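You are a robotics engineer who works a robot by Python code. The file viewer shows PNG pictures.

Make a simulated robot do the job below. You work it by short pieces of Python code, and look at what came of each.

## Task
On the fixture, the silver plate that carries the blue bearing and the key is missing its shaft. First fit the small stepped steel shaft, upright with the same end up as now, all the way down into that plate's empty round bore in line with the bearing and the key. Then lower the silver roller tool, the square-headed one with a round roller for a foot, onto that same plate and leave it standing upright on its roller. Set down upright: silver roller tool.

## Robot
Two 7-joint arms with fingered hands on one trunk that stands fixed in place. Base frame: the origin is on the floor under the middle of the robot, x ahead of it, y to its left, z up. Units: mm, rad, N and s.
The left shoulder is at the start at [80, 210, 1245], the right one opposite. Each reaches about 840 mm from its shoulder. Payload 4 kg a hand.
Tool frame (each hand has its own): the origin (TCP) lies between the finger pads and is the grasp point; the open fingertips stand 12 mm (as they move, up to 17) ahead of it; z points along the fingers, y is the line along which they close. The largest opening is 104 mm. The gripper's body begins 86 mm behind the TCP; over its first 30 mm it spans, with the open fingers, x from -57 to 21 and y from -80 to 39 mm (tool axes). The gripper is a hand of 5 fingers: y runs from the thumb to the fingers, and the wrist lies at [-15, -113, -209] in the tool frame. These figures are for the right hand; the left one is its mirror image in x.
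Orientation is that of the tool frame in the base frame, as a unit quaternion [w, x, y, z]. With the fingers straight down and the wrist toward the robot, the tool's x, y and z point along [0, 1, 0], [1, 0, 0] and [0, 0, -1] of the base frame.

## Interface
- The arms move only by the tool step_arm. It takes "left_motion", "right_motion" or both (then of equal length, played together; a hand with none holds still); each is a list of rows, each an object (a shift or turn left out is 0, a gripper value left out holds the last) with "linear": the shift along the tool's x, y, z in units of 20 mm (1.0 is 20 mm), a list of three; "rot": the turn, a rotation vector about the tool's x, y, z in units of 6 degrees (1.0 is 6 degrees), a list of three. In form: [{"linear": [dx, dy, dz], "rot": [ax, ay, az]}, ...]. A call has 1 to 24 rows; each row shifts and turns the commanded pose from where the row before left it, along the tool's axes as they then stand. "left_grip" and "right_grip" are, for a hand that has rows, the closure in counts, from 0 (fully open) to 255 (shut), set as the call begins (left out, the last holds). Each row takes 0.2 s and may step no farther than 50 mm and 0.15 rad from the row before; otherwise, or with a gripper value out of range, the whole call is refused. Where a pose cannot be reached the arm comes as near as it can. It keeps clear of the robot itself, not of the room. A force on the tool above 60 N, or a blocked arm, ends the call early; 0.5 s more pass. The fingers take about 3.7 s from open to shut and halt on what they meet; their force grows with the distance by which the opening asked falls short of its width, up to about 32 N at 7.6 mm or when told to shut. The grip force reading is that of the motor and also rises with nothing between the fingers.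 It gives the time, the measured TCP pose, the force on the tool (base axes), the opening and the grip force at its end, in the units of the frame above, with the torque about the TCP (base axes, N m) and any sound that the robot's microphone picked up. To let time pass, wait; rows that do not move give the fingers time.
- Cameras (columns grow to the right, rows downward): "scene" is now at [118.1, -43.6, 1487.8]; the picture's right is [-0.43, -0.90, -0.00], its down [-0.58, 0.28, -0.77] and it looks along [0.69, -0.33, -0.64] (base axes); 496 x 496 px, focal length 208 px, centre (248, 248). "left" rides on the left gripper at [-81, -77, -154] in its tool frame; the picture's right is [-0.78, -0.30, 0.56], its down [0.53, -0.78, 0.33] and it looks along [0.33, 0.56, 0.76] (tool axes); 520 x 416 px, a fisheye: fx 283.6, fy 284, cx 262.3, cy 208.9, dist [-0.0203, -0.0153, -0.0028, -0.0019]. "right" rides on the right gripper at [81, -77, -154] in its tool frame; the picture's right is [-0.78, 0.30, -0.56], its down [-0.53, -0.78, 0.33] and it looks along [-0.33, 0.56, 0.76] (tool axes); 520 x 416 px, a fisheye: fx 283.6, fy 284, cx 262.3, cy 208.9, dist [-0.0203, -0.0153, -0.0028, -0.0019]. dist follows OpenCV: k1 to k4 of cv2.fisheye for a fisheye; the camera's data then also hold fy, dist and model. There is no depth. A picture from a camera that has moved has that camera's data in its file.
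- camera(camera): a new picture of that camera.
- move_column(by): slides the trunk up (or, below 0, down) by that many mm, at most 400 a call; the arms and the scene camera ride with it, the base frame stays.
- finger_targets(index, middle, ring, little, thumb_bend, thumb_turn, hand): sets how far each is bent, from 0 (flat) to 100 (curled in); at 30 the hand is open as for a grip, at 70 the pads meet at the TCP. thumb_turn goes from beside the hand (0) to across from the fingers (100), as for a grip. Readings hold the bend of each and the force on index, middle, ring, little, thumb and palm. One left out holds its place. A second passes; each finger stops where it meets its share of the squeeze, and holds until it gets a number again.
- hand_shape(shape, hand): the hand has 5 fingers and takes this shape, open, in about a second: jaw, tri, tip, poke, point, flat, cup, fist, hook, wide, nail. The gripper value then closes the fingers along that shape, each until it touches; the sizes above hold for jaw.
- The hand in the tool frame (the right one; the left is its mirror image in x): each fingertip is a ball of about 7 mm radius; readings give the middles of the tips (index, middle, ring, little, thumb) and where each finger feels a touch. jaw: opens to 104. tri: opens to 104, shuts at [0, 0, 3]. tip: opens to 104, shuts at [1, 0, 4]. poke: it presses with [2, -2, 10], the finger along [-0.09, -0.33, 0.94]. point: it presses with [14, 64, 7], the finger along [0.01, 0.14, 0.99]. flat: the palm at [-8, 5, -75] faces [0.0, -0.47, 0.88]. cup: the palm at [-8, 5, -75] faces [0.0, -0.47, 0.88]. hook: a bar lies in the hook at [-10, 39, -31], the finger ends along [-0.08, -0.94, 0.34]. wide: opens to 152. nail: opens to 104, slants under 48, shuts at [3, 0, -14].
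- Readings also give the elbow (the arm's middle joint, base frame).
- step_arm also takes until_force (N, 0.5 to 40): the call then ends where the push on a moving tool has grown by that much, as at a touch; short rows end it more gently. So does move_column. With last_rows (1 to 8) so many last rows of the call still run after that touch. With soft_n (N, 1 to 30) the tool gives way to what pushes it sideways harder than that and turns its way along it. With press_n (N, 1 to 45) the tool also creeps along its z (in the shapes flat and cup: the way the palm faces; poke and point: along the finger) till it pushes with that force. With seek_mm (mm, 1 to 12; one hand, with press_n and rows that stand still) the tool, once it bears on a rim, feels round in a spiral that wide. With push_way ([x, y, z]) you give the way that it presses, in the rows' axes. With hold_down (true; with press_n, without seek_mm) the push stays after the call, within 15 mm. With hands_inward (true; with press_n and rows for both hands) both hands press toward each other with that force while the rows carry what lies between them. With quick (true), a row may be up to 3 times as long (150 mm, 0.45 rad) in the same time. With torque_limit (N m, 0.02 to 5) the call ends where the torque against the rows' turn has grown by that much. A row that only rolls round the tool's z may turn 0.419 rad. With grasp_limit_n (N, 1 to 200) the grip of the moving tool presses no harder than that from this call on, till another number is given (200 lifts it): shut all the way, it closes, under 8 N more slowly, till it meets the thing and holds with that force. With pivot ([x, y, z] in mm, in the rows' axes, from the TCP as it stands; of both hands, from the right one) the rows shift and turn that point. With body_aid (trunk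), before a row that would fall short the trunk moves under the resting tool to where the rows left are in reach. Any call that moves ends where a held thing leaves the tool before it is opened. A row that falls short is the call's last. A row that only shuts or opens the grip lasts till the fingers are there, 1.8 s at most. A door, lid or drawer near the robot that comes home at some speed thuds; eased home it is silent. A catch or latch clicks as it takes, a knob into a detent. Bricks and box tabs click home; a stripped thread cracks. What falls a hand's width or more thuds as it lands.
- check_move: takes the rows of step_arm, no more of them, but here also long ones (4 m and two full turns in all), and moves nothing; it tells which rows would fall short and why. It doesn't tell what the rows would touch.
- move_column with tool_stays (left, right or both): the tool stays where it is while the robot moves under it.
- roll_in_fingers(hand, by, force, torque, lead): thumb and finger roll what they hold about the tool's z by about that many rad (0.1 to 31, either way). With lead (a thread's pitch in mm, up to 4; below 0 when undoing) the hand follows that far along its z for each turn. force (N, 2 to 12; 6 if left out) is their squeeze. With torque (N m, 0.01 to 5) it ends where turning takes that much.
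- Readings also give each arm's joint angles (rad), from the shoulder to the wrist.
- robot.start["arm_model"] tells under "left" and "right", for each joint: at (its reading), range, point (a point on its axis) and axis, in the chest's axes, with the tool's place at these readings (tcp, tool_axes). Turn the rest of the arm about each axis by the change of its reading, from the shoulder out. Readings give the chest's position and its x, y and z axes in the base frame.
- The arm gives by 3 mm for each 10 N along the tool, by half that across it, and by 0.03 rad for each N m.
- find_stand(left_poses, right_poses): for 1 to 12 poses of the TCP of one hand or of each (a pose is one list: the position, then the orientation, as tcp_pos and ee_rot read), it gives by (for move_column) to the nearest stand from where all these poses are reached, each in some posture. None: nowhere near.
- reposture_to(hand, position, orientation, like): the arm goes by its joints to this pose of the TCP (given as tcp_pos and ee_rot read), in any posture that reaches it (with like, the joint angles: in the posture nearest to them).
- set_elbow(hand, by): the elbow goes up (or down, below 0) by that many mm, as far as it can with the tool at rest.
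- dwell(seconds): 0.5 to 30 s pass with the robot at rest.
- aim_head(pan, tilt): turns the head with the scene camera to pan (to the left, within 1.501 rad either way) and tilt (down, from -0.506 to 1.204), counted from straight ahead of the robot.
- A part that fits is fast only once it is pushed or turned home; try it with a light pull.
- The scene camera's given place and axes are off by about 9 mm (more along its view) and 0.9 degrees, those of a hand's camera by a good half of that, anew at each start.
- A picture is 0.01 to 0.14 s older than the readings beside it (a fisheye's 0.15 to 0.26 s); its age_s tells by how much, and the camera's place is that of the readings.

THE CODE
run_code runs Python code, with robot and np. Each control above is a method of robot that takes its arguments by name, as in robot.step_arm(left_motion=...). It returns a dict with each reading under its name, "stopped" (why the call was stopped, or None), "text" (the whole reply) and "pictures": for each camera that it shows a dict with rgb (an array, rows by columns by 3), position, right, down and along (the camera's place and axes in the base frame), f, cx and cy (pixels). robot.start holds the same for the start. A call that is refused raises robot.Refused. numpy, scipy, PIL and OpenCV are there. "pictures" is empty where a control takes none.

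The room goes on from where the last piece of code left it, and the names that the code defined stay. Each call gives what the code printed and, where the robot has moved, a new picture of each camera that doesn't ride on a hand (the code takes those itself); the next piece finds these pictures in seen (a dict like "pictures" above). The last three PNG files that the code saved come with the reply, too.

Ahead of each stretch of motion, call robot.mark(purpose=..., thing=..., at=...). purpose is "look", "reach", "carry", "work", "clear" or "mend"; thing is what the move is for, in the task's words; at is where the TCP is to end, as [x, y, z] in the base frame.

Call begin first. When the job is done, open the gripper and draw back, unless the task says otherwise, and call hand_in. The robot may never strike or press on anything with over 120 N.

Request:
begin()

```text
The code runs in /workdir/runs/start0.
time: 0.0
left_tcp_pos: [429.2, -5.2, 1088.9]
left_ee_rot: [-0.001, 0.707, 0.707, 0.0]
left_ft_force: [-0.6, 0.5, 0.8]
left_wrist_torque: [-0.02, 0.03, 0.0]
left_grip_width: 103.8
left_grasp_force: 0.2
left_shape: jaw
left_bend: [30.0, 30.0, 30.0, 30.0, 30.0, 97.0]
left_finger forces: [0.0, 0.1, 0.0, 0.0, 0.1, 0.0]
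left_fingertips: [[-6.0, 58.2, 3.3], [11.1, 58.3, 3.6], [28.3, 60.6, 0.3], [43.3, 56.8, -19.7], [-0.4, -58.4, 2.2]]
left_joint angles: [-0.993, 0.817, 0.349, 1.925, -0.719, -2.011, 0.131]
left_elbow: [188.1, 35.4, 1027.3]
right_tcp_pos: [335.9, -389.1, 1131.1]
right_ee_rot: [-0.001, 0.707, 0.708, 0.0]
right_ft_force: [-0.1, 0.0, 1.2]
right_wrist_torque: [-0.02, 0.01, 0.01]
right_grip_width: 103.9
right_grasp_force: 0.2
right_shape: jaw
right_bend: [30.0, 30.0, 30.0, 30.0, 30.0, 97.0]
right_finger forces: [0.1, 0.0, 0.0, 0.1, 0.0, 0.1]
right_fingertips: [[6.0, 57.4, 2.8], [-11.4, 58.9, 3.7], [-27.8, 58.6, 0.1], [-43.6, 57.3, -19.7], [0.3, -59.5, 1.6]]
right_joint angles: [1.482, 1.028, -0.581, 2.122, 1.26, -2.012, 0.134]
right_elbow: [90.7, -458.6, 1072.1]
trunk travel left (down, up): [-620.0, 220.0]
chest position: [2.7, -1.9, 1243.6]
chest axes: [[1.0, -0.0002, -0.0017], [0.0002, 1.0, 0.0017], [0.0017, -0.0017, 1.0]]
head pan, tilt: [-0.449, 0.696]
at 0 s; pictures: scene
```

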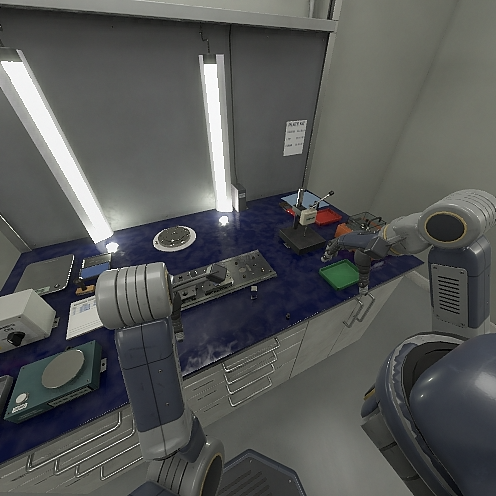

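```python
from PIL import Image
import cv2, json
print(robot.start.keys())
def save(p, name, scale=2, crop=None):
    im = Image.fromarray(np.asarray(p['rgb']).astype(np.uint8))
    if crop: im = im.crop(crop)
    im = im.resize((int(im.width*scale), int(im.height*scale)), Image.BICUBIC)
    im.save(name)
s0 = robot.camera(camera='scene')['pictures']['scene']
l0 = robot.camera(camera='left')['pictures']['left']
r0 = robot.camera(camera='right')['pictures']['right']
for p in (s0,l0,r0): print({k:v for k,v in p.items() if k!='rgb'})
save(s0,'s.png',5,(150,180,370,360)); save(l0,'l.png',2); save(r0,'r.png',2)
print(robot.start['arm_model'])
```

```text
dict_keys(['stopped', 'text', 'time', 'left_tcp_pos', 'left_ee_rot', 'left_ft_force', 'left_wrist_torque', 'left_grip_width', 'left_grasp_force', 'left_shape', 'left_bend', 'left_finger forces', 'left_fingertips', 'left_joint angles', 'left_elbow', 'right_tcp_pos', 'right_ee_rot', 'right_ft_force', 'right_wrist_torque', 'right_grip_width', 'right_grasp_force', 'right_shape', 'right_bend', 'right_finger forces', 'right_fingertips', 'right_joint angles', 'right_elbow', 'trunk travel left (down, up)', 'chest position', 'chest axes', 'head pan, tilt', 'pictures', 'arm_model'])
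{'position': array([ 118.1,  -43.6, 1487.8]), 'right': array([-4.333e-01, -9.013e-01, -8.000e-04]), 'down': array([-0.5793,  0.2791, -0.7658]), 'along': array([ 0.6904, -0.3314, -0.6431]), 'f': 208.4, 'cx': 248.0, 'cy': 248.0, 'age_s': 0.018}
{'position': array([ 351.7,  -86.9, 1242.9]), 'right': array([-0.2967, -0.7755, -0.5572]), 'down': array([-0.7767,  0.5354, -0.3317]), 'along': array([ 0.5556,  0.3343, -0.7612]), 'f': 283.6, 'cx': 262.3, 'cy': 208.9, 'fy': 284.0, 'dist': array([-0.0203, -0.0153, -0.0028, -0.0019]), 'model': 'fisheye', 'age_s': 0.165}
{'position': array([ 259.2, -308.2, 1283.2]), 'right': array([ 0.296 , -0.7768,  0.5558]), 'down': array([-0.7786, -0.5333, -0.3308]), 'along': array([ 0.5534, -0.3348, -0.7627]), 'f': 283.6, 'cx': 262.3, 'cy': 208.9, 'fy': 284.0, 'dist': array([-0.0203, -0.0153, -0.0028, -0.0019]), 'model': 'fisheye', 'age_s': 0.224}
{'left': {'at': [-0.99309, 0.81699, 0.34837, 1.92562, -0.71873, -2.01097, 0.1316], 'range': [[-1.8675, 1.8675], [-1.15192, 2.16421], [-2.56563, 2.56563], [0.03491, 2.56563], [-2.86234, 2.86234], [-2.00713, 2.00713], [-3.00197, 3.00197]], 'point': [[77.7, 212.2, 69.9], [77.9, 212.1, -0.1], [113.8, 157.0, -61.6], [184.9, 35.5, -218.7], [217.0, 38.2, -126.0], [310.4, 14.4, 53.8], [352.6, 14.3, -2.0]], 'axis': [[-0.0017, 0.0017, 1.0], [-0.8377, -0.5461, -0.0005], [-0.3993, 0.6119, 0.6827], [-0.6602, -0.7087, 0.249], [-0.4577, 0.1168, -0.8814], [-0.1048, -0.9915, -0.077], [-0.6037, 0.0019, 0.7972]], 'slides': [False, False, False, False, False, False, False], 'tcp': [424.3, -1.1, -155.2], 'tool_axes': [[0.0001, 1.0, -0.0023], [1.0, -0.0001, 0.0023], [0.0023, -0.0023, -1.0]]}, 'right': {'at': [1.48213, 1.02713, -0.58172, 2.12302, 1.26013, -2.01202, 0.13491], 'range': [[-1.8675, 1.8675], [-1.15192, 2.16421], [-2.56563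, 2.56563], [0.03491, 2.56563], [-2.86234, 2.86234], [-2.00713, 2.00713], [-3.00197, 3.00197]], 'point': [[77.7, -207.8, 70.6], [77.9, -207.9, 0.6], [84.8, -284.7, -45.8], [89.2, -456.3, -168.5], [125.6, -425.9, -82.7], [218.9, -400.7, 97.0], [261.1, -400.9, 41.2]], 'axis': [[0.0017, -0.0017, -1.0], [-0.9961, -0.0885, -0.0016], [0.0766, -0.8533, -0.5157], [-0.8079, -0.3562, 0.4695], [0.4573, 0.1236, 0.8807], [0.107, -0.9907, 0.0835], [0.603, -0.002, -0.7977]], 'slides': [False, False, False, False, False, False, False], 'tcp': [332.7, -386.2, -112.1], 'tool_axes': [[0.0003, 1.0, -0.0023], [1.0, -0.0003, 0.0015], [0.0015, -0.0024, -1.0]]}}
at 0 s; pictures: s.png, l.png, r.png
```

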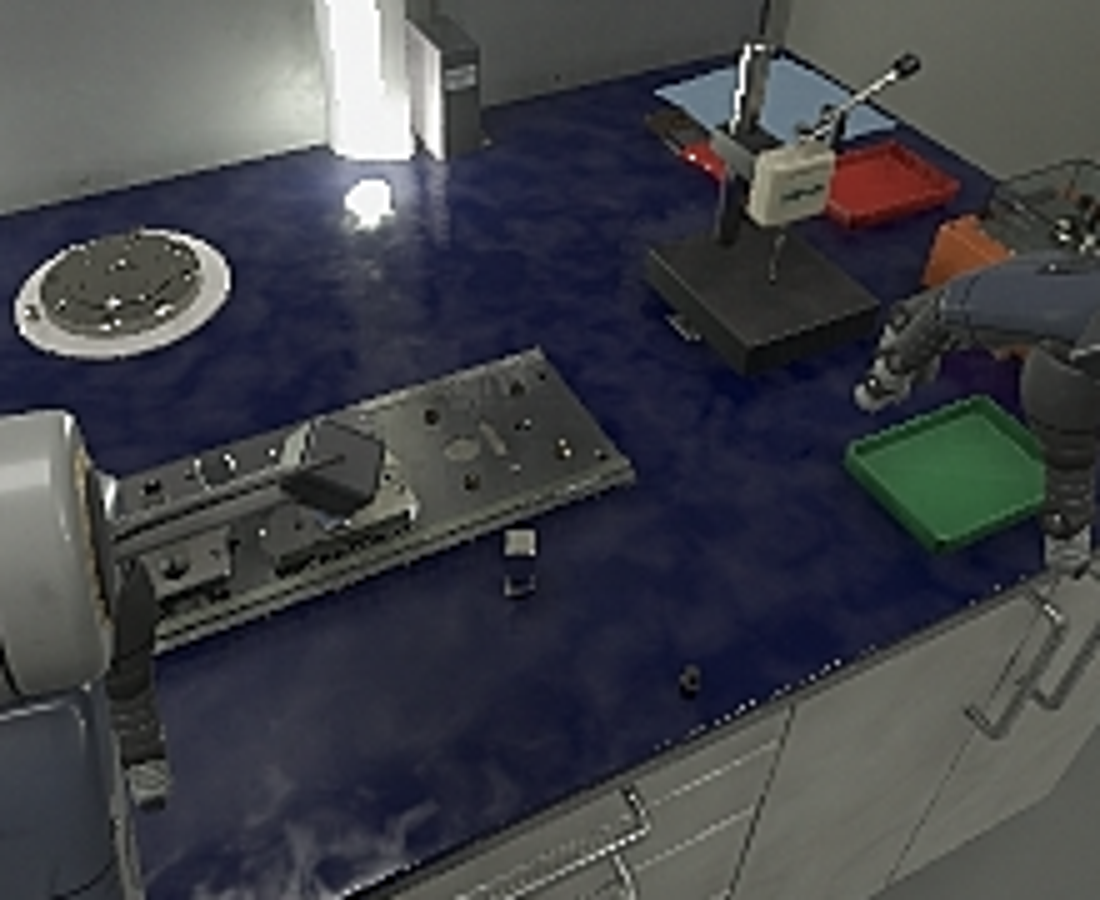

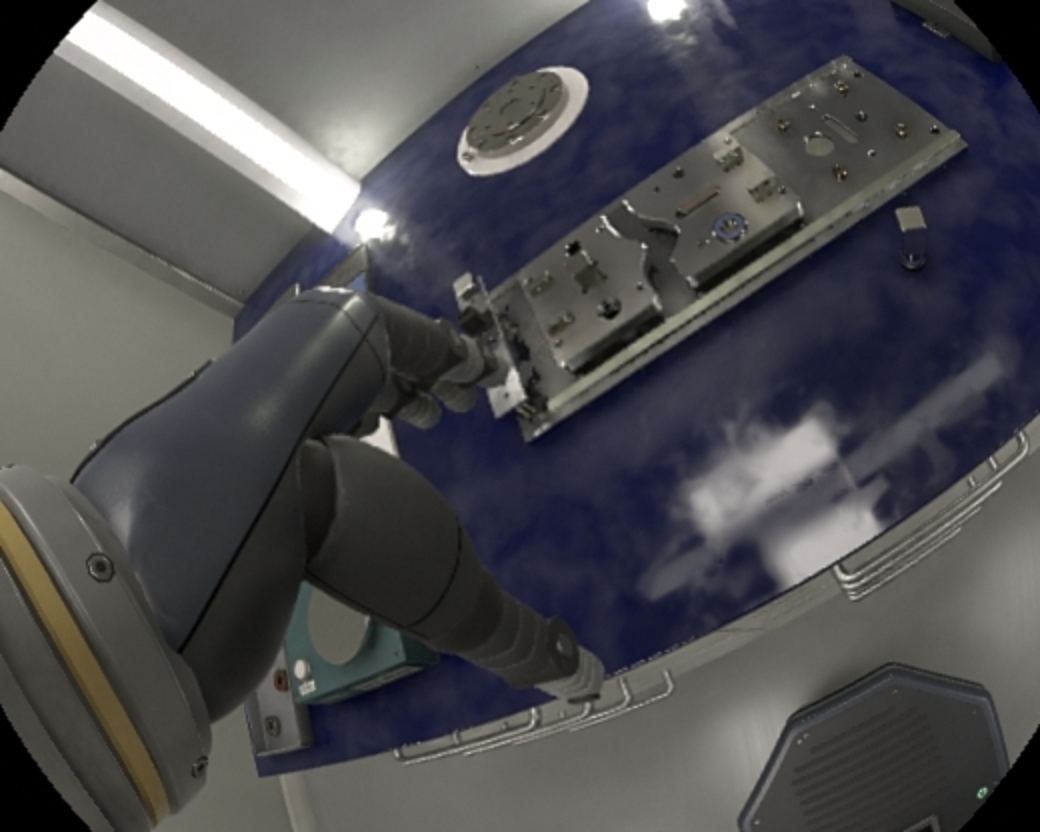

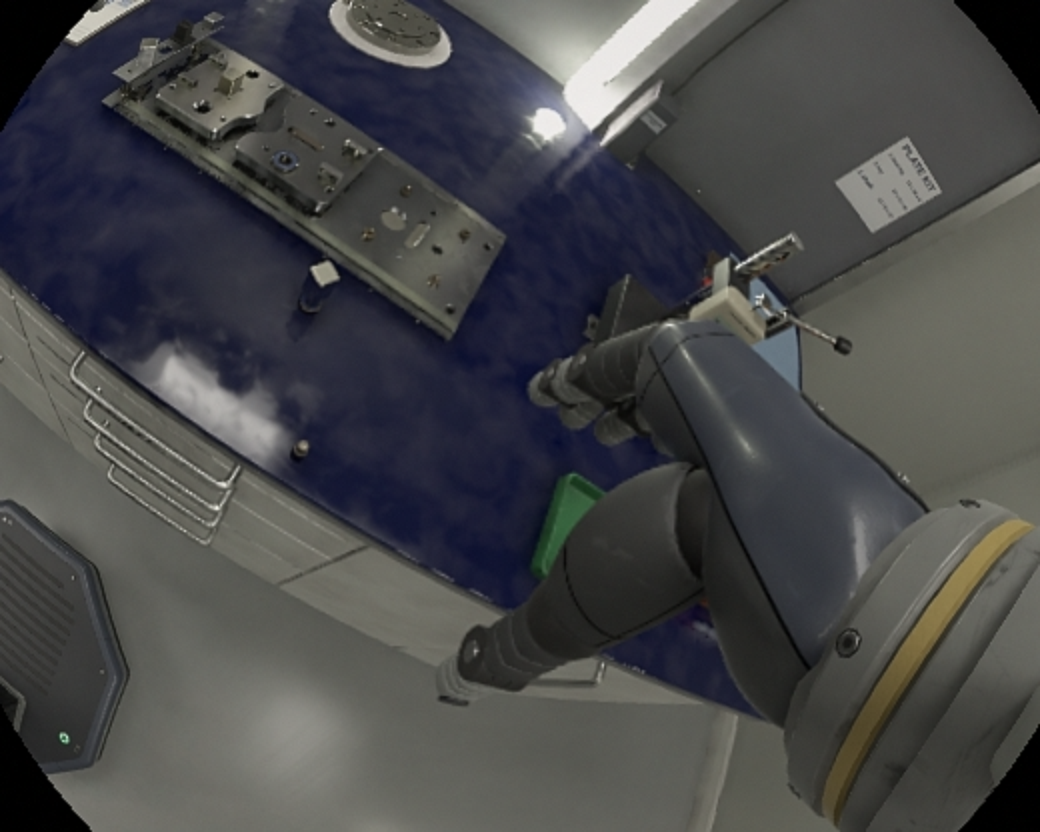

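```python
def grab(cam, n=6):
    ps=[robot.camera(camera=cam)['pictures'][cam] for i in range(n)]
    p=dict(ps[-1]); p['rgb']=np.mean([np.asarray(q['rgb']).astype(float) for q in ps],axis=0)
    return p
def zoom(p,name,crop,scale,gamma=1.0,grid=0,pts=None):
    a=np.asarray(p['rgb']).astype(np.float32)
    x0,y0,x1,y1=crop
    a=a[y0:y1,x0:x1]
    a=cv2.resize(a,None,fx=scale,fy=scale,interpolation=cv2.INTER_CUBIC)
    a=(np.clip(a/255,0,1)**gamma*255).astype(np.uint8).copy()
    if grid:
        for x in range((x0//grid+1)*grid,x1,grid):
            X=int((x-x0+0.5)*scale); cv2.line(a,(X,0),(X,8),(255,255,0),1); cv2.putText(a,str(x),(X-12,20),0,0.4,(255,255,0),1)
        for y in range((y0//grid+1)*grid,y1,grid):
            Y=int((y-y0+0.5)*scale); cv2.line(a,(0,Y),(8,Y),(255,255,0),1); cv2.putText(a,str(y),(10,Y+4),0,0.4,(255,255,0),1)
    if pts is not None:
        for (u,v) in pts:
            cv2.circle(a,(int((u-x0+0.5)*scale),int((v-y0+0.5)*scale)),2,(255,0,0),-1)
    Image.fromarray(a).save(name)
    return a
s0=grab('scene'); l0=grab('left'); r0=grab('right')
zoom(l0,'l.png',(290,50,420,160),8,0.75,10)
zoom(r0,'r.png',(100,30,210,120),9,0.75,10)
zoom(r0,'r2.png',(120,120,200,240),9,0.6,10)
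```

```text
at 0 s; pictures: l.png, r.png, r2.png
```

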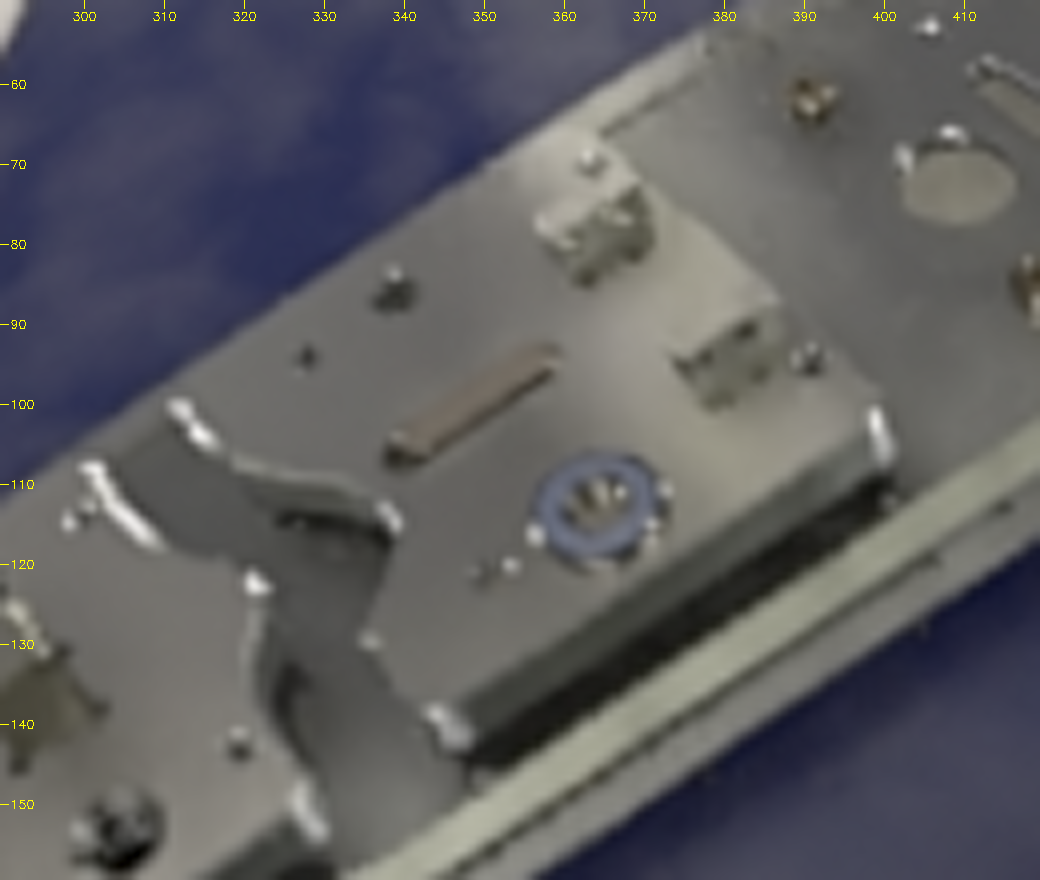

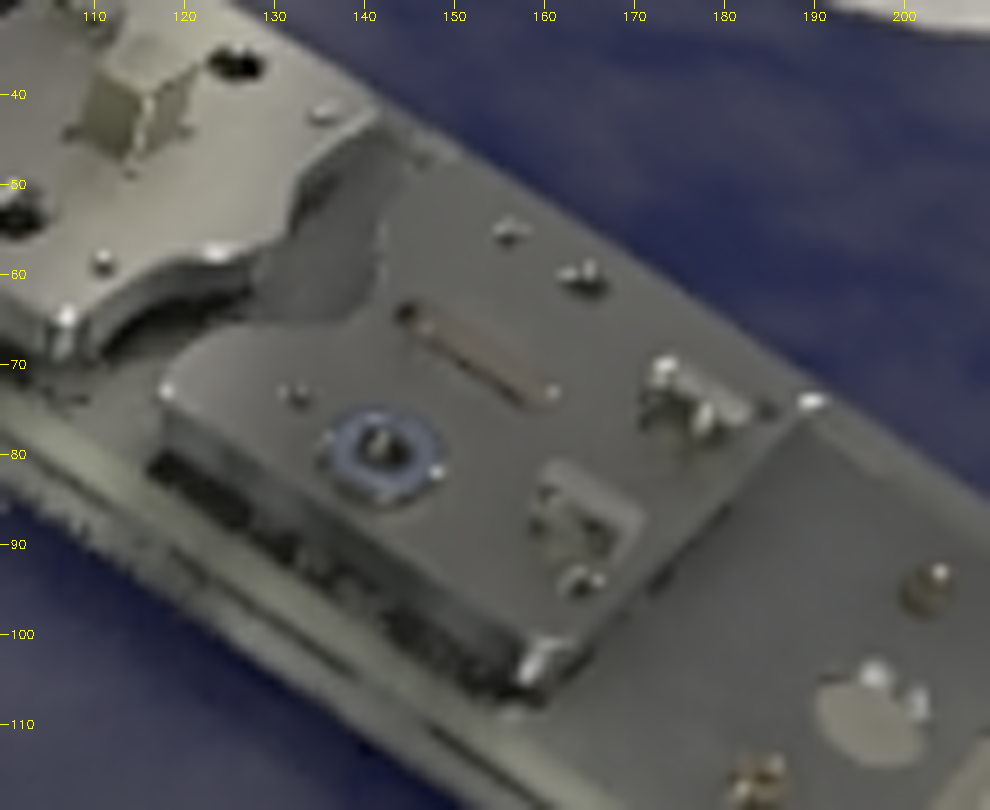

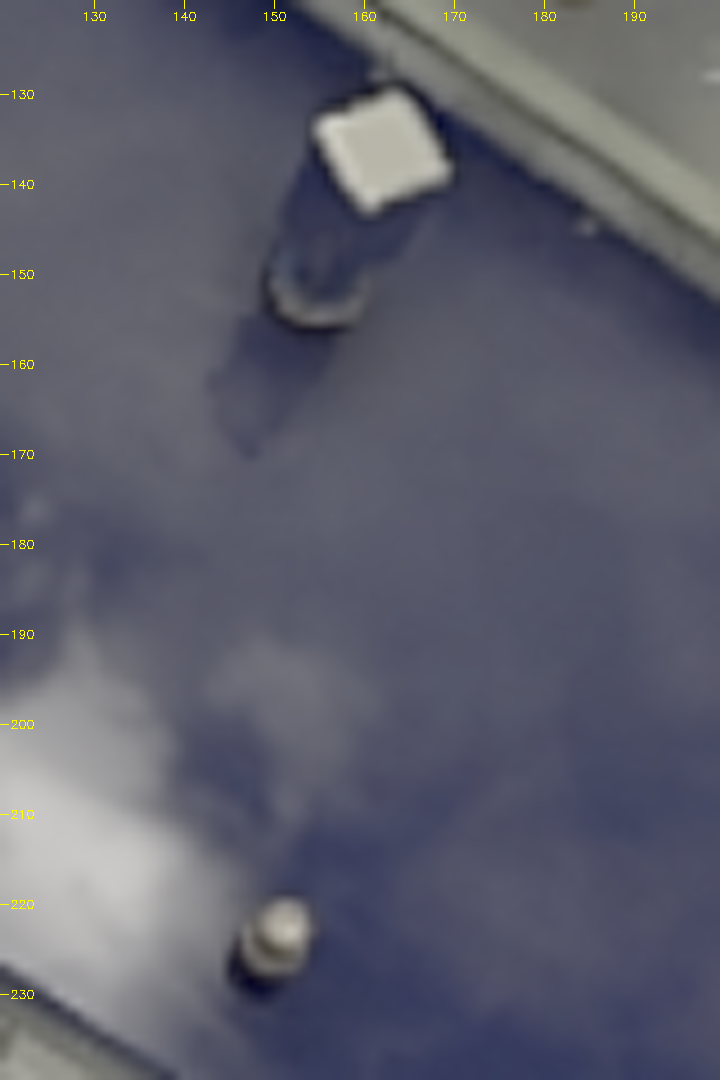

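```python
from scipy.spatial.transform import Rotation as Rot
from scipy.optimize import least_squares
np.set_printoptions(precision=2, suppress=True, linewidth=160)
def camR(p):
    M=np.array([p['right'],p['down'],p['along']],float).T
    U,_,V=np.linalg.svd(M); return U@V
def ray_c(p,u,v):
    if p.get('model')=='fisheye':
        x=(u-p['cx'])/p['f']; y=(v-p['cy'])/p['fy']; td=np.hypot(x,y); k=p['dist']; t=td
        for i in range(20):
            t=t-(t*(1+k[0]*t**2+k[1]*t**4+k[2]*t**6+k[3]*t**8)-td)/(1+3*k[0]*t**2+5*k[1]*t**4+7*k[2]*t**6+9*k[3]*t**8)
        d=np.array([x/td*np.sin(t),y/td*np.sin(t),np.cos(t)])
    else:
        d=np.array([(u-p['cx'])/p['f'],(v-p['cy'])/p['f'],1.]); d/=np.linalg.norm(d)
    return d
def ray(p,u,v): return np.array(p['position'],float), camR(p)@ray_c(p,u,v)
def proj(p,X):
    X=np.atleast_2d(np.array(X,float)); c=(X-p['position'])@camR(p)
    if p.get('model')=='fisheye':
        r=np.hypot(c[:,0],c[:,1]); t=np.arctan2(r,c[:,2]); k=p['dist']
        td=t*(1+k[0]*t**2+k[1]*t**4+k[2]*t**6+k[3]*t**8)
        o=np.stack([p['cx']+p['f']*td*c[:,0]/r,p['cy']+p['fy']*td*c[:,1]/r],1)
    else:
        o=np.stack([p['cx']+p['f']*c[:,0]/c[:,2],p['cy']+p['f']*c[:,1]/c[:,2]],1)
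    return o
def tri(*obs):
    A=np.zeros((3,3));b=np.zeros(3);rs=[]
    for p,u,v in obs:
        o,d=ray(p,u,v);M=np.eye(3)-np.outer(d,d);A+=M;b+=M@o;rs.append((o,M))
    X=np.linalg.solve(A,b)
    return X,np.array([np.linalg.norm(M@(X-o)) for o,M in rs])
def onz(p,u,v,z):
    o,d=ray(p,u,v); return o+d*(z-o[2])/d[2]
print('bearing',tri((l0,364,112.5),(r0,142,79.5)))
print('bore',tri((l0,338.7,86),(r0,164.5,60.5)))
print('hole s',tri((l0,327.7,94),(r0,156,55.3)))
print('hole r',tri((l0,390.7,94.3),(r0,164,94)))
print('key',tri((l0,349,99),(r0,152,69)))
print('roller top',tri((l0,455,108.5),(r0,162,136),(s0,253.6,288)))
print('roller top',tri((l0,455,108.5),(r0,162,136)))
print('roller bot',tri((l0,456,129),(r0,154.7,150.7)))
print('shaft',tri((r0,149,225),(s0,287.3,316)))
print('corner',tri((l0,483,73),(r0,224.5,169),(s0,276.5,276)))
zoom(l0,'l.png',(420,80,500,150),10,0.6,10)
zoom(s0,'s.png',(235,270,305,330),14,0.6,10)
```

```text
bearing (array([ 641.95, -155.15,  891.08]), array([6.7, 6.7]))
bore (array([ 722.8 , -154.76,  893.13]), array([7.22, 7.22]))
hole s (array([ 725.59, -130.08,  889.93]), array([7.2, 7.2]))
hole r (array([ 640.87, -210.44,  892.56]), array([6.46, 6.46]))
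key (array([ 681.7 , -151.61,  892.58]), array([7.95, 7.95]))
roller top (array([ 539.99, -264.21,  909.37]), array([7.69, 3.02, 5.4 ]))
roller top (array([ 542.37, -263.41,  910.5 ]), array([5.17, 5.17]))
roller bot (array([ 542.39, -263.53,  861.28]), array([4.27, 4.27]))
shaft (array([ 407.72, -323.55,  878.02]), array([2.86, 2.86]))
corner (array([ 586.17, -390.29,  869.43]), array([7.83, 1.5 , 7.73]))
at 0 s; pictures: l.png, s.png
```

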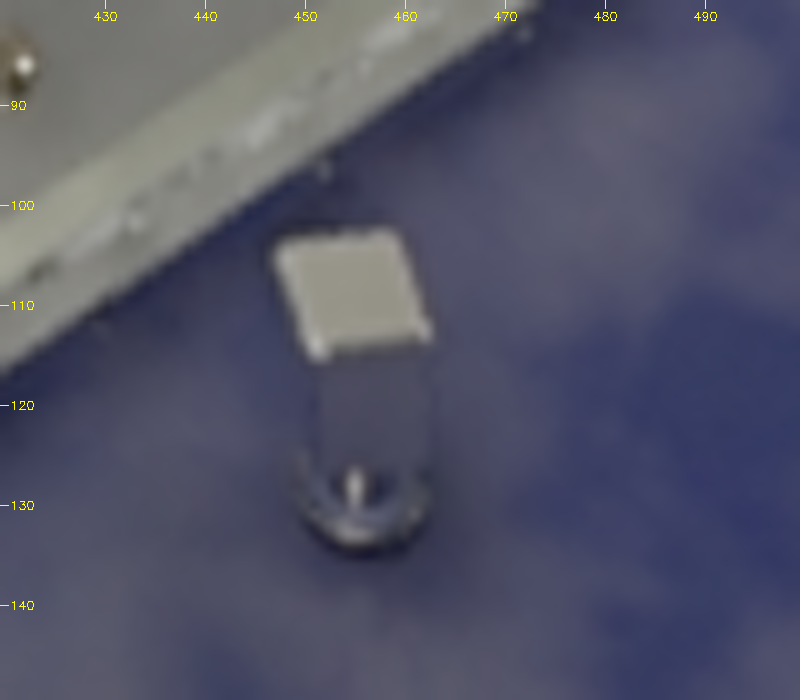

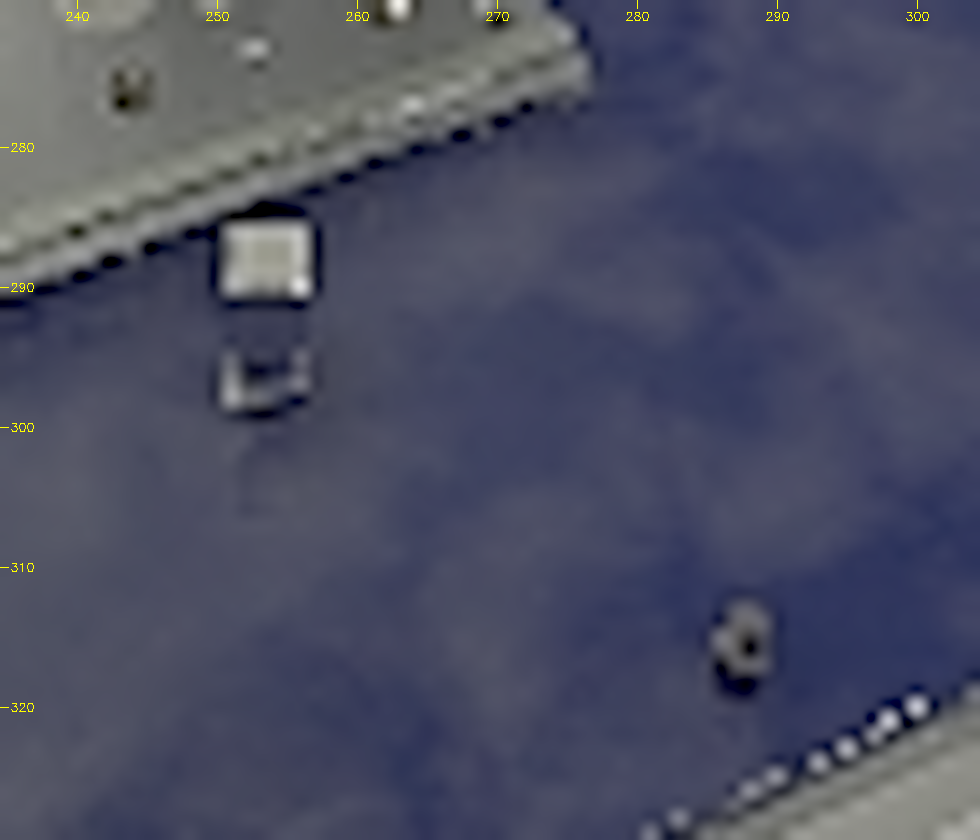

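```python
def q2R(q): return Rot.from_quat([q[1],q[2],q[3],q[0]]).as_matrix()
def R2q(R):
    q=Rot.from_matrix(R).as_quat(); return [q[3],q[0],q[1],q[2]]
R0=np.array([[0,1,0],[1,0,0],[0,0,-1.]]).T
def Ryaw(deg): return Rot.from_euler('z',deg,degrees=True).as_matrix()@R0
last=robot.start
def pose(r=None,h='right'):
    r=r or last
    return np.array(r[h+'_tcp_pos'],float), q2R(r[h+'_ee_rot'])
def rows_from(poses,start=None):
    p,R=start or pose(); rows=[]
    for p2,R2 in poses:
        rows.append({'linear':(R.T@(np.array(p2)-p)/20).tolist(),'rot':(Rot.from_matrix(R.T@R2).as_rotvec()/np.radians(6)).tolist()})
        p,R=np.array(p2,float),R2
    return rows
def path(pts,R2,n,ease=True,start=None):
    # Bezier through control points, eased
    p,R=start or pose(); C=[p]+[np.array(x,float) for x in pts]
    def bez(t):
        P=list(C)
        while len(P)>1: P=[(1-t)*a+t*b for a,b in zip(P[:-1],P[1:])]
        return P[0]
    T=np.linspace(0,1,400); B=np.array([bez(t) for t in T]); S=np.r_[0,np.cumsum(np.linalg.norm(np.diff(B,axis=0),axis=1))]
    rv=Rot.from_matrix(R.T@R2).as_rotvec(); out=[]
    for i in range(1,n+1):
        s=i/n
        if ease: s=0.35*s+0.65*(3*s*s-2*s**3)
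        t=np.interp(s*S[-1],S,T) if S[-1]>1e-6 else s
        out.append((bez(t),R@Rot.from_rotvec(rv*s).as_matrix()))
    return out
def show(r,h='right'):
    print('stopped',r.get('stopped'),'t',r.get('time'))
    for k,v in r.items():
        if k.startswith(h) or 'sound' in k or k=='chest position': print(' ',k,v)
for yaw in (0,15):
    print(yaw, robot.check_move(right_motion=rows_from([([400,-330,985],Ryaw(yaw)),([410,-325,875],Ryaw(yaw)),([560,-230,980],Ryaw(yaw)),([722,-155,950],Ryaw(yaw)),([722,-155,900],Ryaw(yaw)),([540,-264,900],Ryaw(-26)),([690,-120,935],Ryaw(-26))]))['text'])
for p,cs in ((l0,[(446.8,103.5),(459,102.3),(462.7,113.3),(450.7,115.3)]),(r0,[(154,132.8),(164,129),(170,139),(160.3,143.5)])):
    P=np.array([onz(p,u,v,910) for u,v in cs]); D=np.roll(P,-1,0)-P
    print(P.mean(0),np.linalg.norm(D,axis=1),np.degrees(np.arctan2(D[:,1],D[:,0])))
p,R=pose()
tips=np.array(last['right_fingertips'])@R.T+p
zoom(r0,'r.png',(190,150,350,370),5,0.6,10,pts=proj(r0,np.vstack([tips,p])))
```

```text
0 every row is in reach
right fingertips at the last pose, as now bent (base frame): [[745.0, -141.0, 932.0], [738.0, -156.0, 931.0], [731.0, -172.0, 935.0], [722.0, -184.0, 954.0], [637.0, -95.0, 933.0]]
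15 every row is in reach
right fingertips at the last pose, as now bent (base frame): [[745.0, -141.0, 932.0], [738.0, -157.0, 931.0], [731.0, -172.0, 935.0], [722.0, -184.0, 954.0], [637.0, -95.0, 933.0]]
[ 548.72 -266.04  910.  ] [19.89 20.2  19.48 21.72] [-120.86  150.94   63.56  -27.95]
[ 536.51 -262.87  910.  ] [19.94 20.99 19.91 21.9 ] [ -26.99 -118.03  155.62   62.15]
at 0 s; pictures: scene, r.png
```

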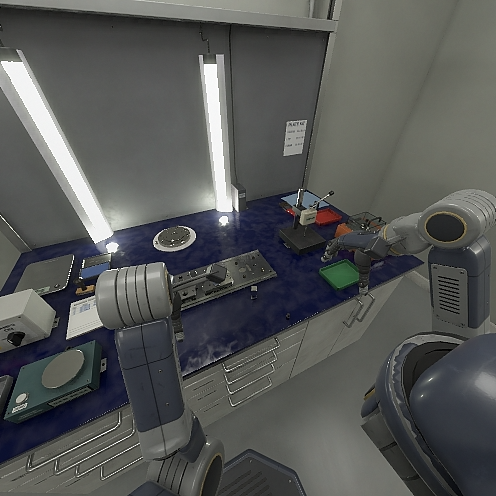

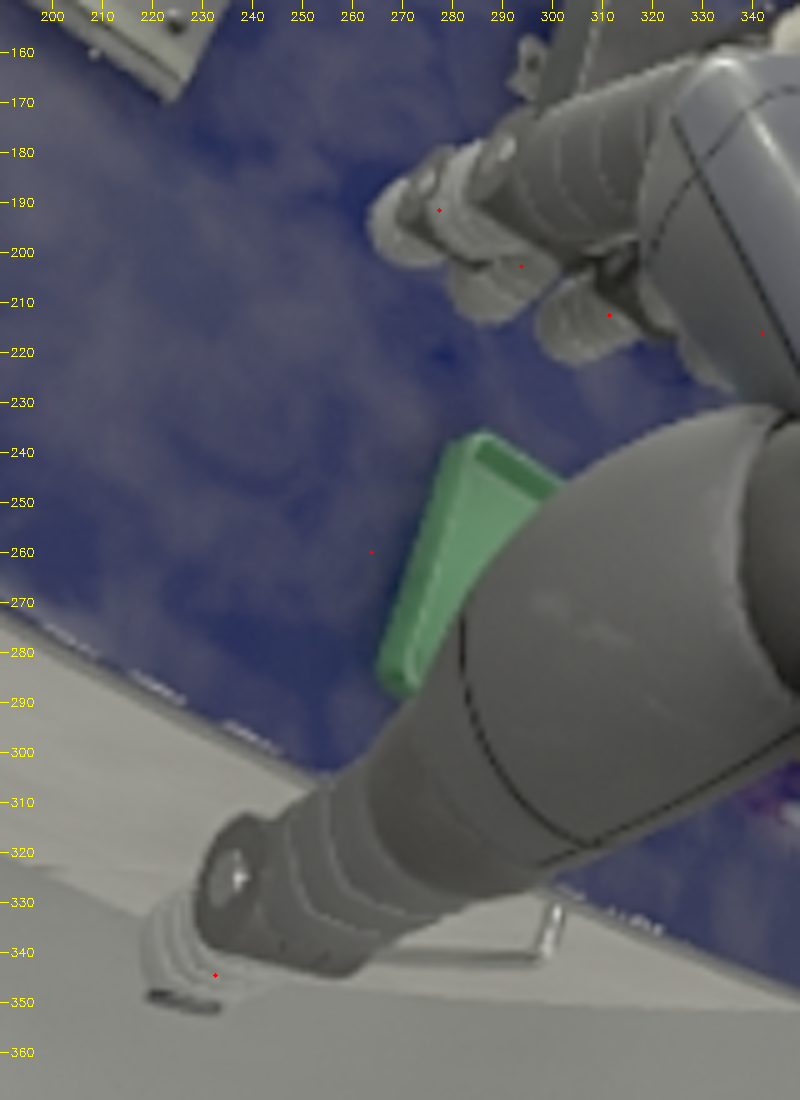

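```python
views={}
def snap(name,cam='right',n=8):
    rs=[robot.camera(camera=cam) for i in range(n)]
    ps=[r['pictures'][cam] for r in rs]
    p=dict(ps[-1]); p['rgb']=np.mean([np.asarray(q['rgb']).astype(float) for q in ps[1:]],axis=0)
    p['tcp'],p['R']=pose(last,cam if cam!='scene' else 'right')
    views[name]=p; return p
r0['tcp'],r0['R']=pose(); views['r0']=r0
robot.mark(purpose='reach',thing='small stepped steel shaft',at=[400,-335,950])
last=robot.step_arm(right_motion=rows_from(path([[390,-345,1060],[400,-335,950]],Ryaw(15),10)))
show(last)
r1=snap('r1'); save(r1,'r.png',2)
print({k:v for k,v in r1.items() if k!='rgb'})
u,v=proj(r1,[408,-323,872])[0].astype(int)
zoom(r1,'r2.png',(u-40,v-40,u+40,v+40),12,0.6,10)
```

```text
stopped None t 3.1
  right_tcp_pos [399.1, -335.6, 949.3]
  right_ee_rot [0.001, 0.61, 0.792, 0.0]
  right_ft_force [-0.1, 0.3, 0.8]
  right_wrist_torque [0.02, 0.0, -0.01]
  right_grip_width 103.9
  right_grasp_force 0.0
  right_shape jaw
  right_bend [30.0, 30.0, 30.0, 30.0, 30.0, 97.0]
  right_finger forces [0.0, 0.0, 0.0, 0.0, 0.0, 0.1]
  right_fingertips [[6.0, 57.4, 2.8], [-11.4, 58.9, 3.7], [-27.8, 58.6, 0.1], [-43.6, 57.3, -19.7], [0.3, -59.5, 1.6]]
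  right_joint angles [1.604, 0.468, -1.126, 2.032, 0.794, -1.585, -0.38]
  right_elbow [58.0, -339.1, 972.7]
  right joints allow a turn about the tool's z of [1.396, -3.316]
  chest position [2.7, -1.5, 1243.7]
{'position': array([ 304.2, -275.6, 1101.9]), 'right': array([ 0.48, -0.68,  0.56]), 'down': array([-0.61, -0.71, -0.33]), 'along': array([ 0.62, -0.18, -0.76]), 'f': 283.6, 'cx': 262.3, 'cy': 208.9, 'fy': 284.0, 'dist': array([-0.02, -0.02, -0.  , -0.  ]), 'model': 'fisheye', 'age_s': 0.196, 'tcp': array([ 399.1, -335.6,  949.3]), 'R': array([[-0.26,  0.97,  0.  ],
       [ 0.97,  0.26, -0.  ],
       [-0.  ,  0.  , -1.  ]])}
at 3 s; pictures: scene, r.png, r2.png
```

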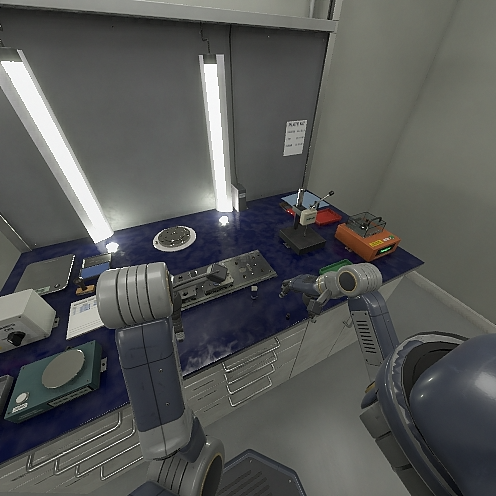

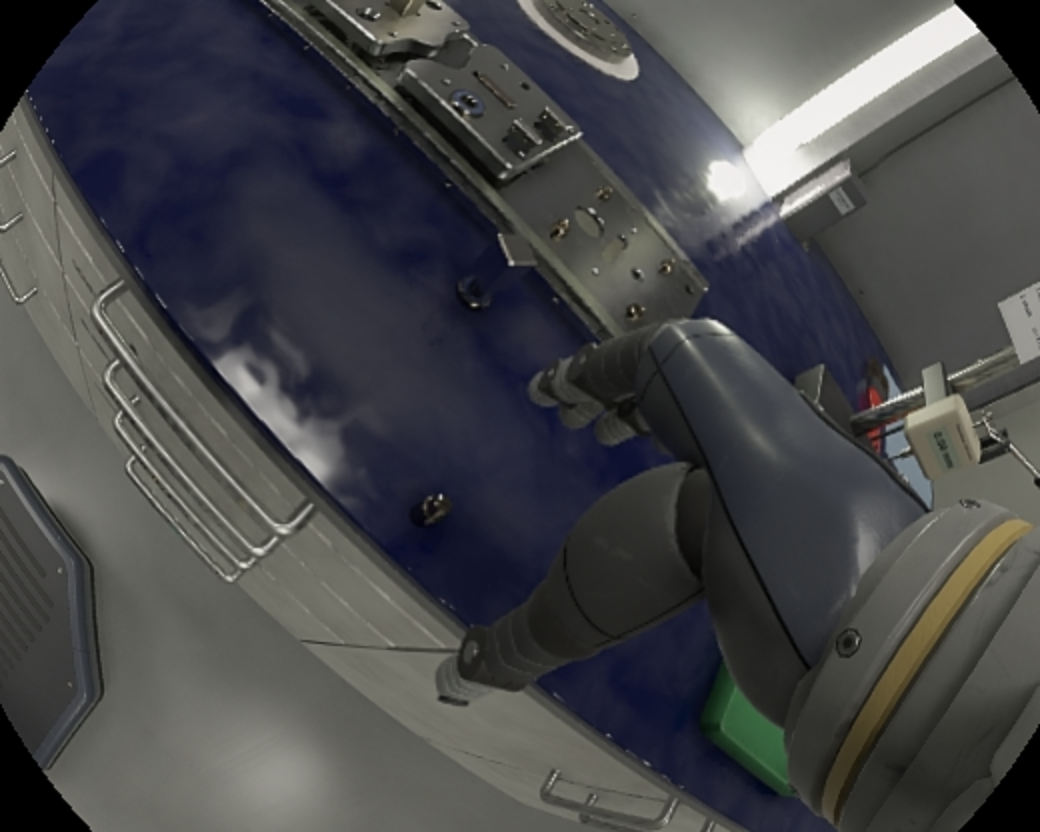

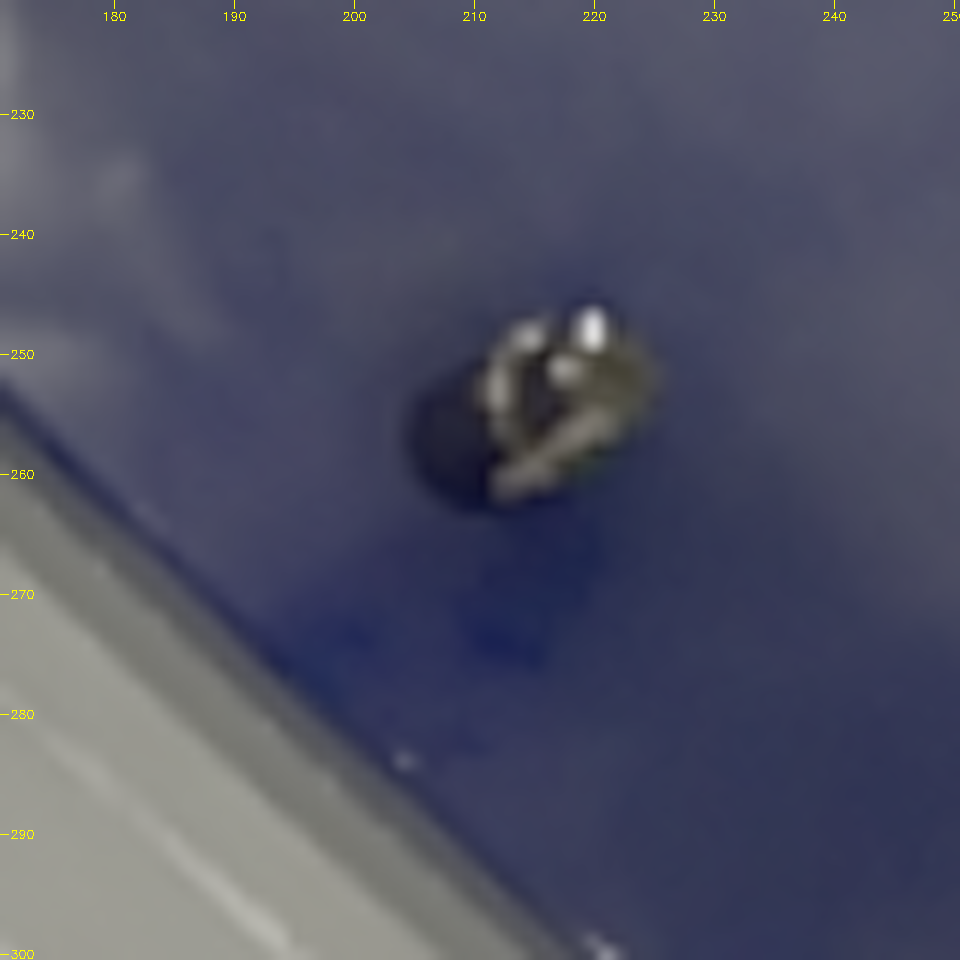

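```python
s1=snap('s1','scene')
def ortho(p,xr,yr,z,res=0.5,gamma=0.7,grid=20):
    xs=np.arange(xr[1],xr[0],-res); ys=np.arange(yr[1],yr[0],-res)
    Y,X=np.meshgrid(ys,xs)
    uv=proj(p,np.stack([X.ravel(),Y.ravel(),np.full(X.size,z)],1)).astype(np.float32)
    a=cv2.remap(np.asarray(p['rgb']).astype(np.float32),uv[:,0].reshape(X.shape),uv[:,1].reshape(X.shape),cv2.INTER_CUBIC)
    a=(np.clip(a/255,0,1)**gamma*255).astype(np.uint8).copy()
    if grid:
        for y in np.arange(np.ceil(yr[0]/grid)*grid,yr[1],grid):
            c=int(round((yr[1]-y)/res)); cv2.line(a,(c,0),(c,6),(255,255,0),1); cv2.putText(a,'%d'%y,(c-14,17),0,0.33,(255,255,0),1)
        for x in np.arange(np.ceil(xr[0]/grid)*grid,xr[1],grid):
            c=int(round((xr[1]-x)/res)); cv2.line(a,(0,c),(6,c),(255,255,0),1); cv2.putText(a,'%d'%x,(8,c+4),0,0.33,(255,255,0),1)
    return a
zoom(r1,'a.png',(170,0,370,180),6,0.7,10)
zoom(r0,'b.png',(80,20,270,180),6,0.7,10)
zoom(l0,'c.png',(290,20,490,170),6,0.7,10)
```

```text
at 3 s; pictures: a.png, b.png, c.png
```

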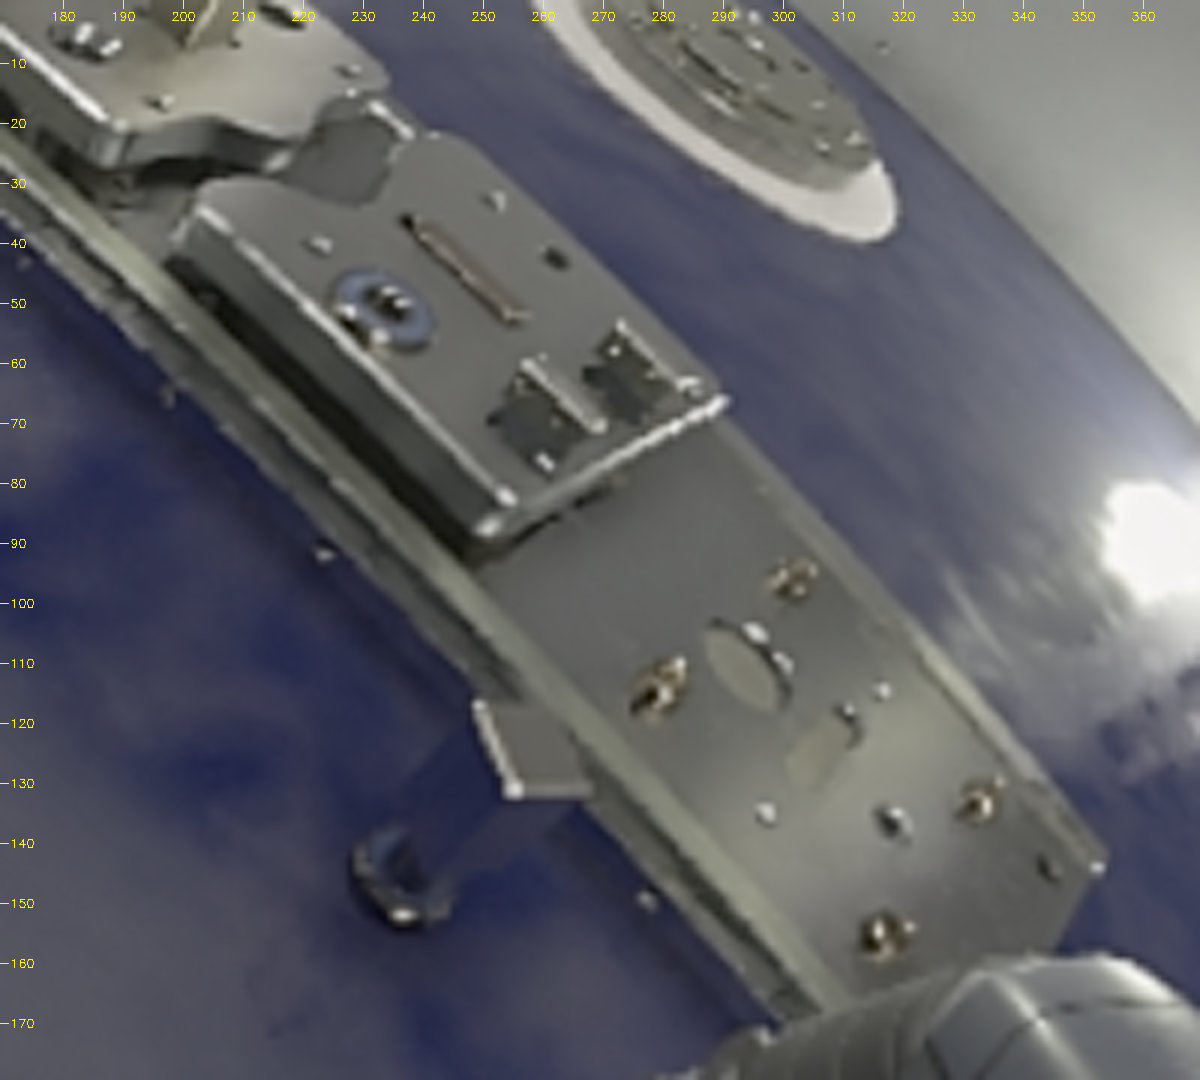

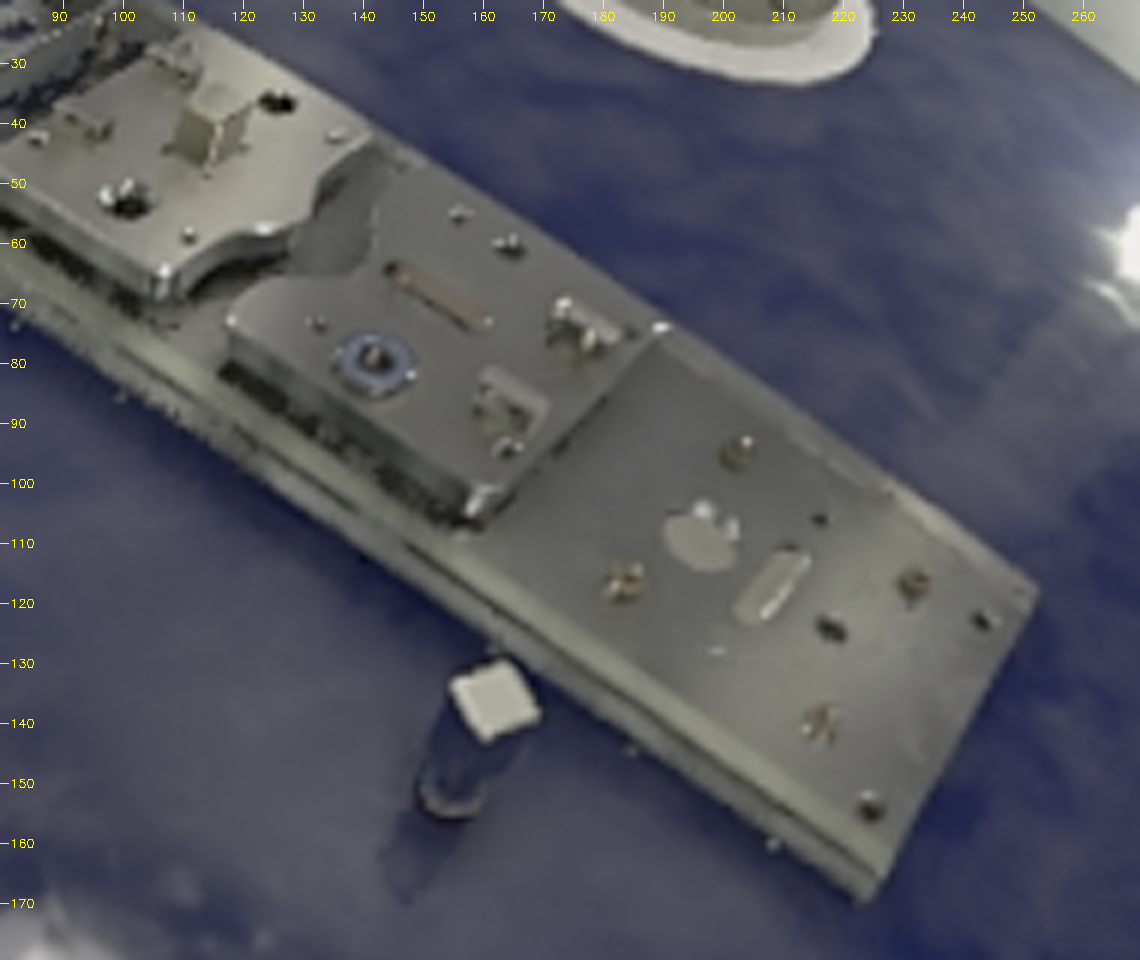

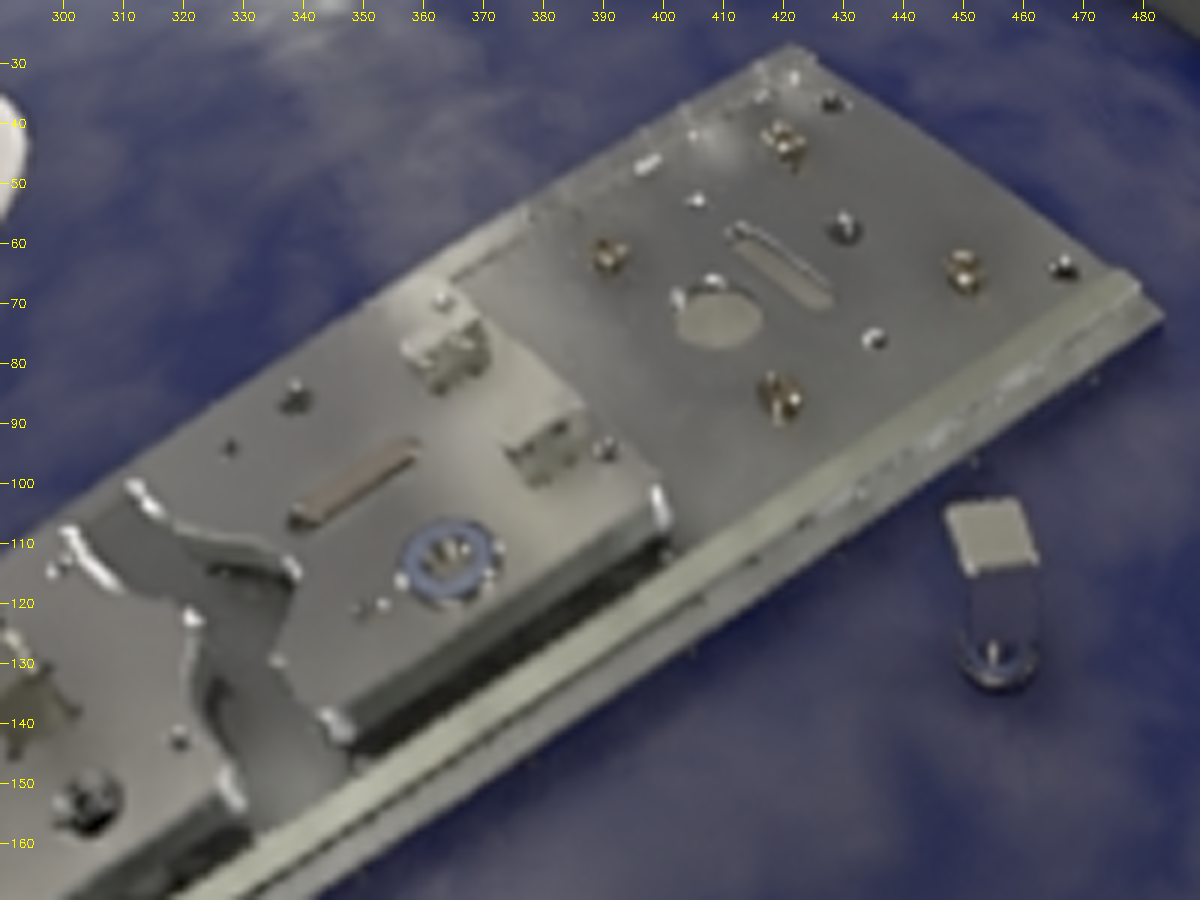

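```python
views['l0']=l0; views['s0']=s0
def Z(x0,y0,s): return lambda X,Y:(x0+X/s-0.5,y0+Y/s-0.5)
obs=[]
def add(view,f,d,sig=0.6):
    for k,xy in d.items(): obs.append((view,k,*f(*xy),sig))
add('r1',Z(170,0,6),dict(bear=(383,309),bore=(556,258),hs=(497,201),hs2=(320,244),lh1=(160,103),lh2=(346,71),fh1=(894,822),fh2=(1050,869),fh3=(882,690),fh4=(766,812),rt1=(474,702),rt4=(511,797),rt3=(594,795),key=(465,269)))
add('r0',Z(80,20,6),dict(bear=(375,362),bore=(511,247),hs=(460,215),hs2=(317,323),lh1=(190,236),lh2=(336,136),fh1=(831,629),fh2=(983,621),fh3=(821,520),fh4=(717,651),fh5=(871,808),rt1=(449,678),rt2=(507,658),rt3=(542,716),rt4=(484,743),key=(437,296)))
add('l0',Z(290,20,6),dict(bear=(448,557),bore=(295,399),hs=(230,447),hs2=(362,608),lh1=(180,737),lh2=(57,570),fh1=(845,229),fh2=(833,102),fh3=(696,201),fh4=(874,339),fh5=(1064,267),rt1=(943,505),rt2=(1019,497),rt3=(1040,564),rt4=(967,575),key=(355,482)))
zoom(s1,'a.png',(190,240,300,325),10,0.7,10)
zoom(r1,'b.png',(0,60,240,340),4,0.7,10)
zoom(r0,'c.png',(0,150,240,400),4,0.7,10)
```

```text
at 3 s; pictures: a.png, b.png, c.png
```

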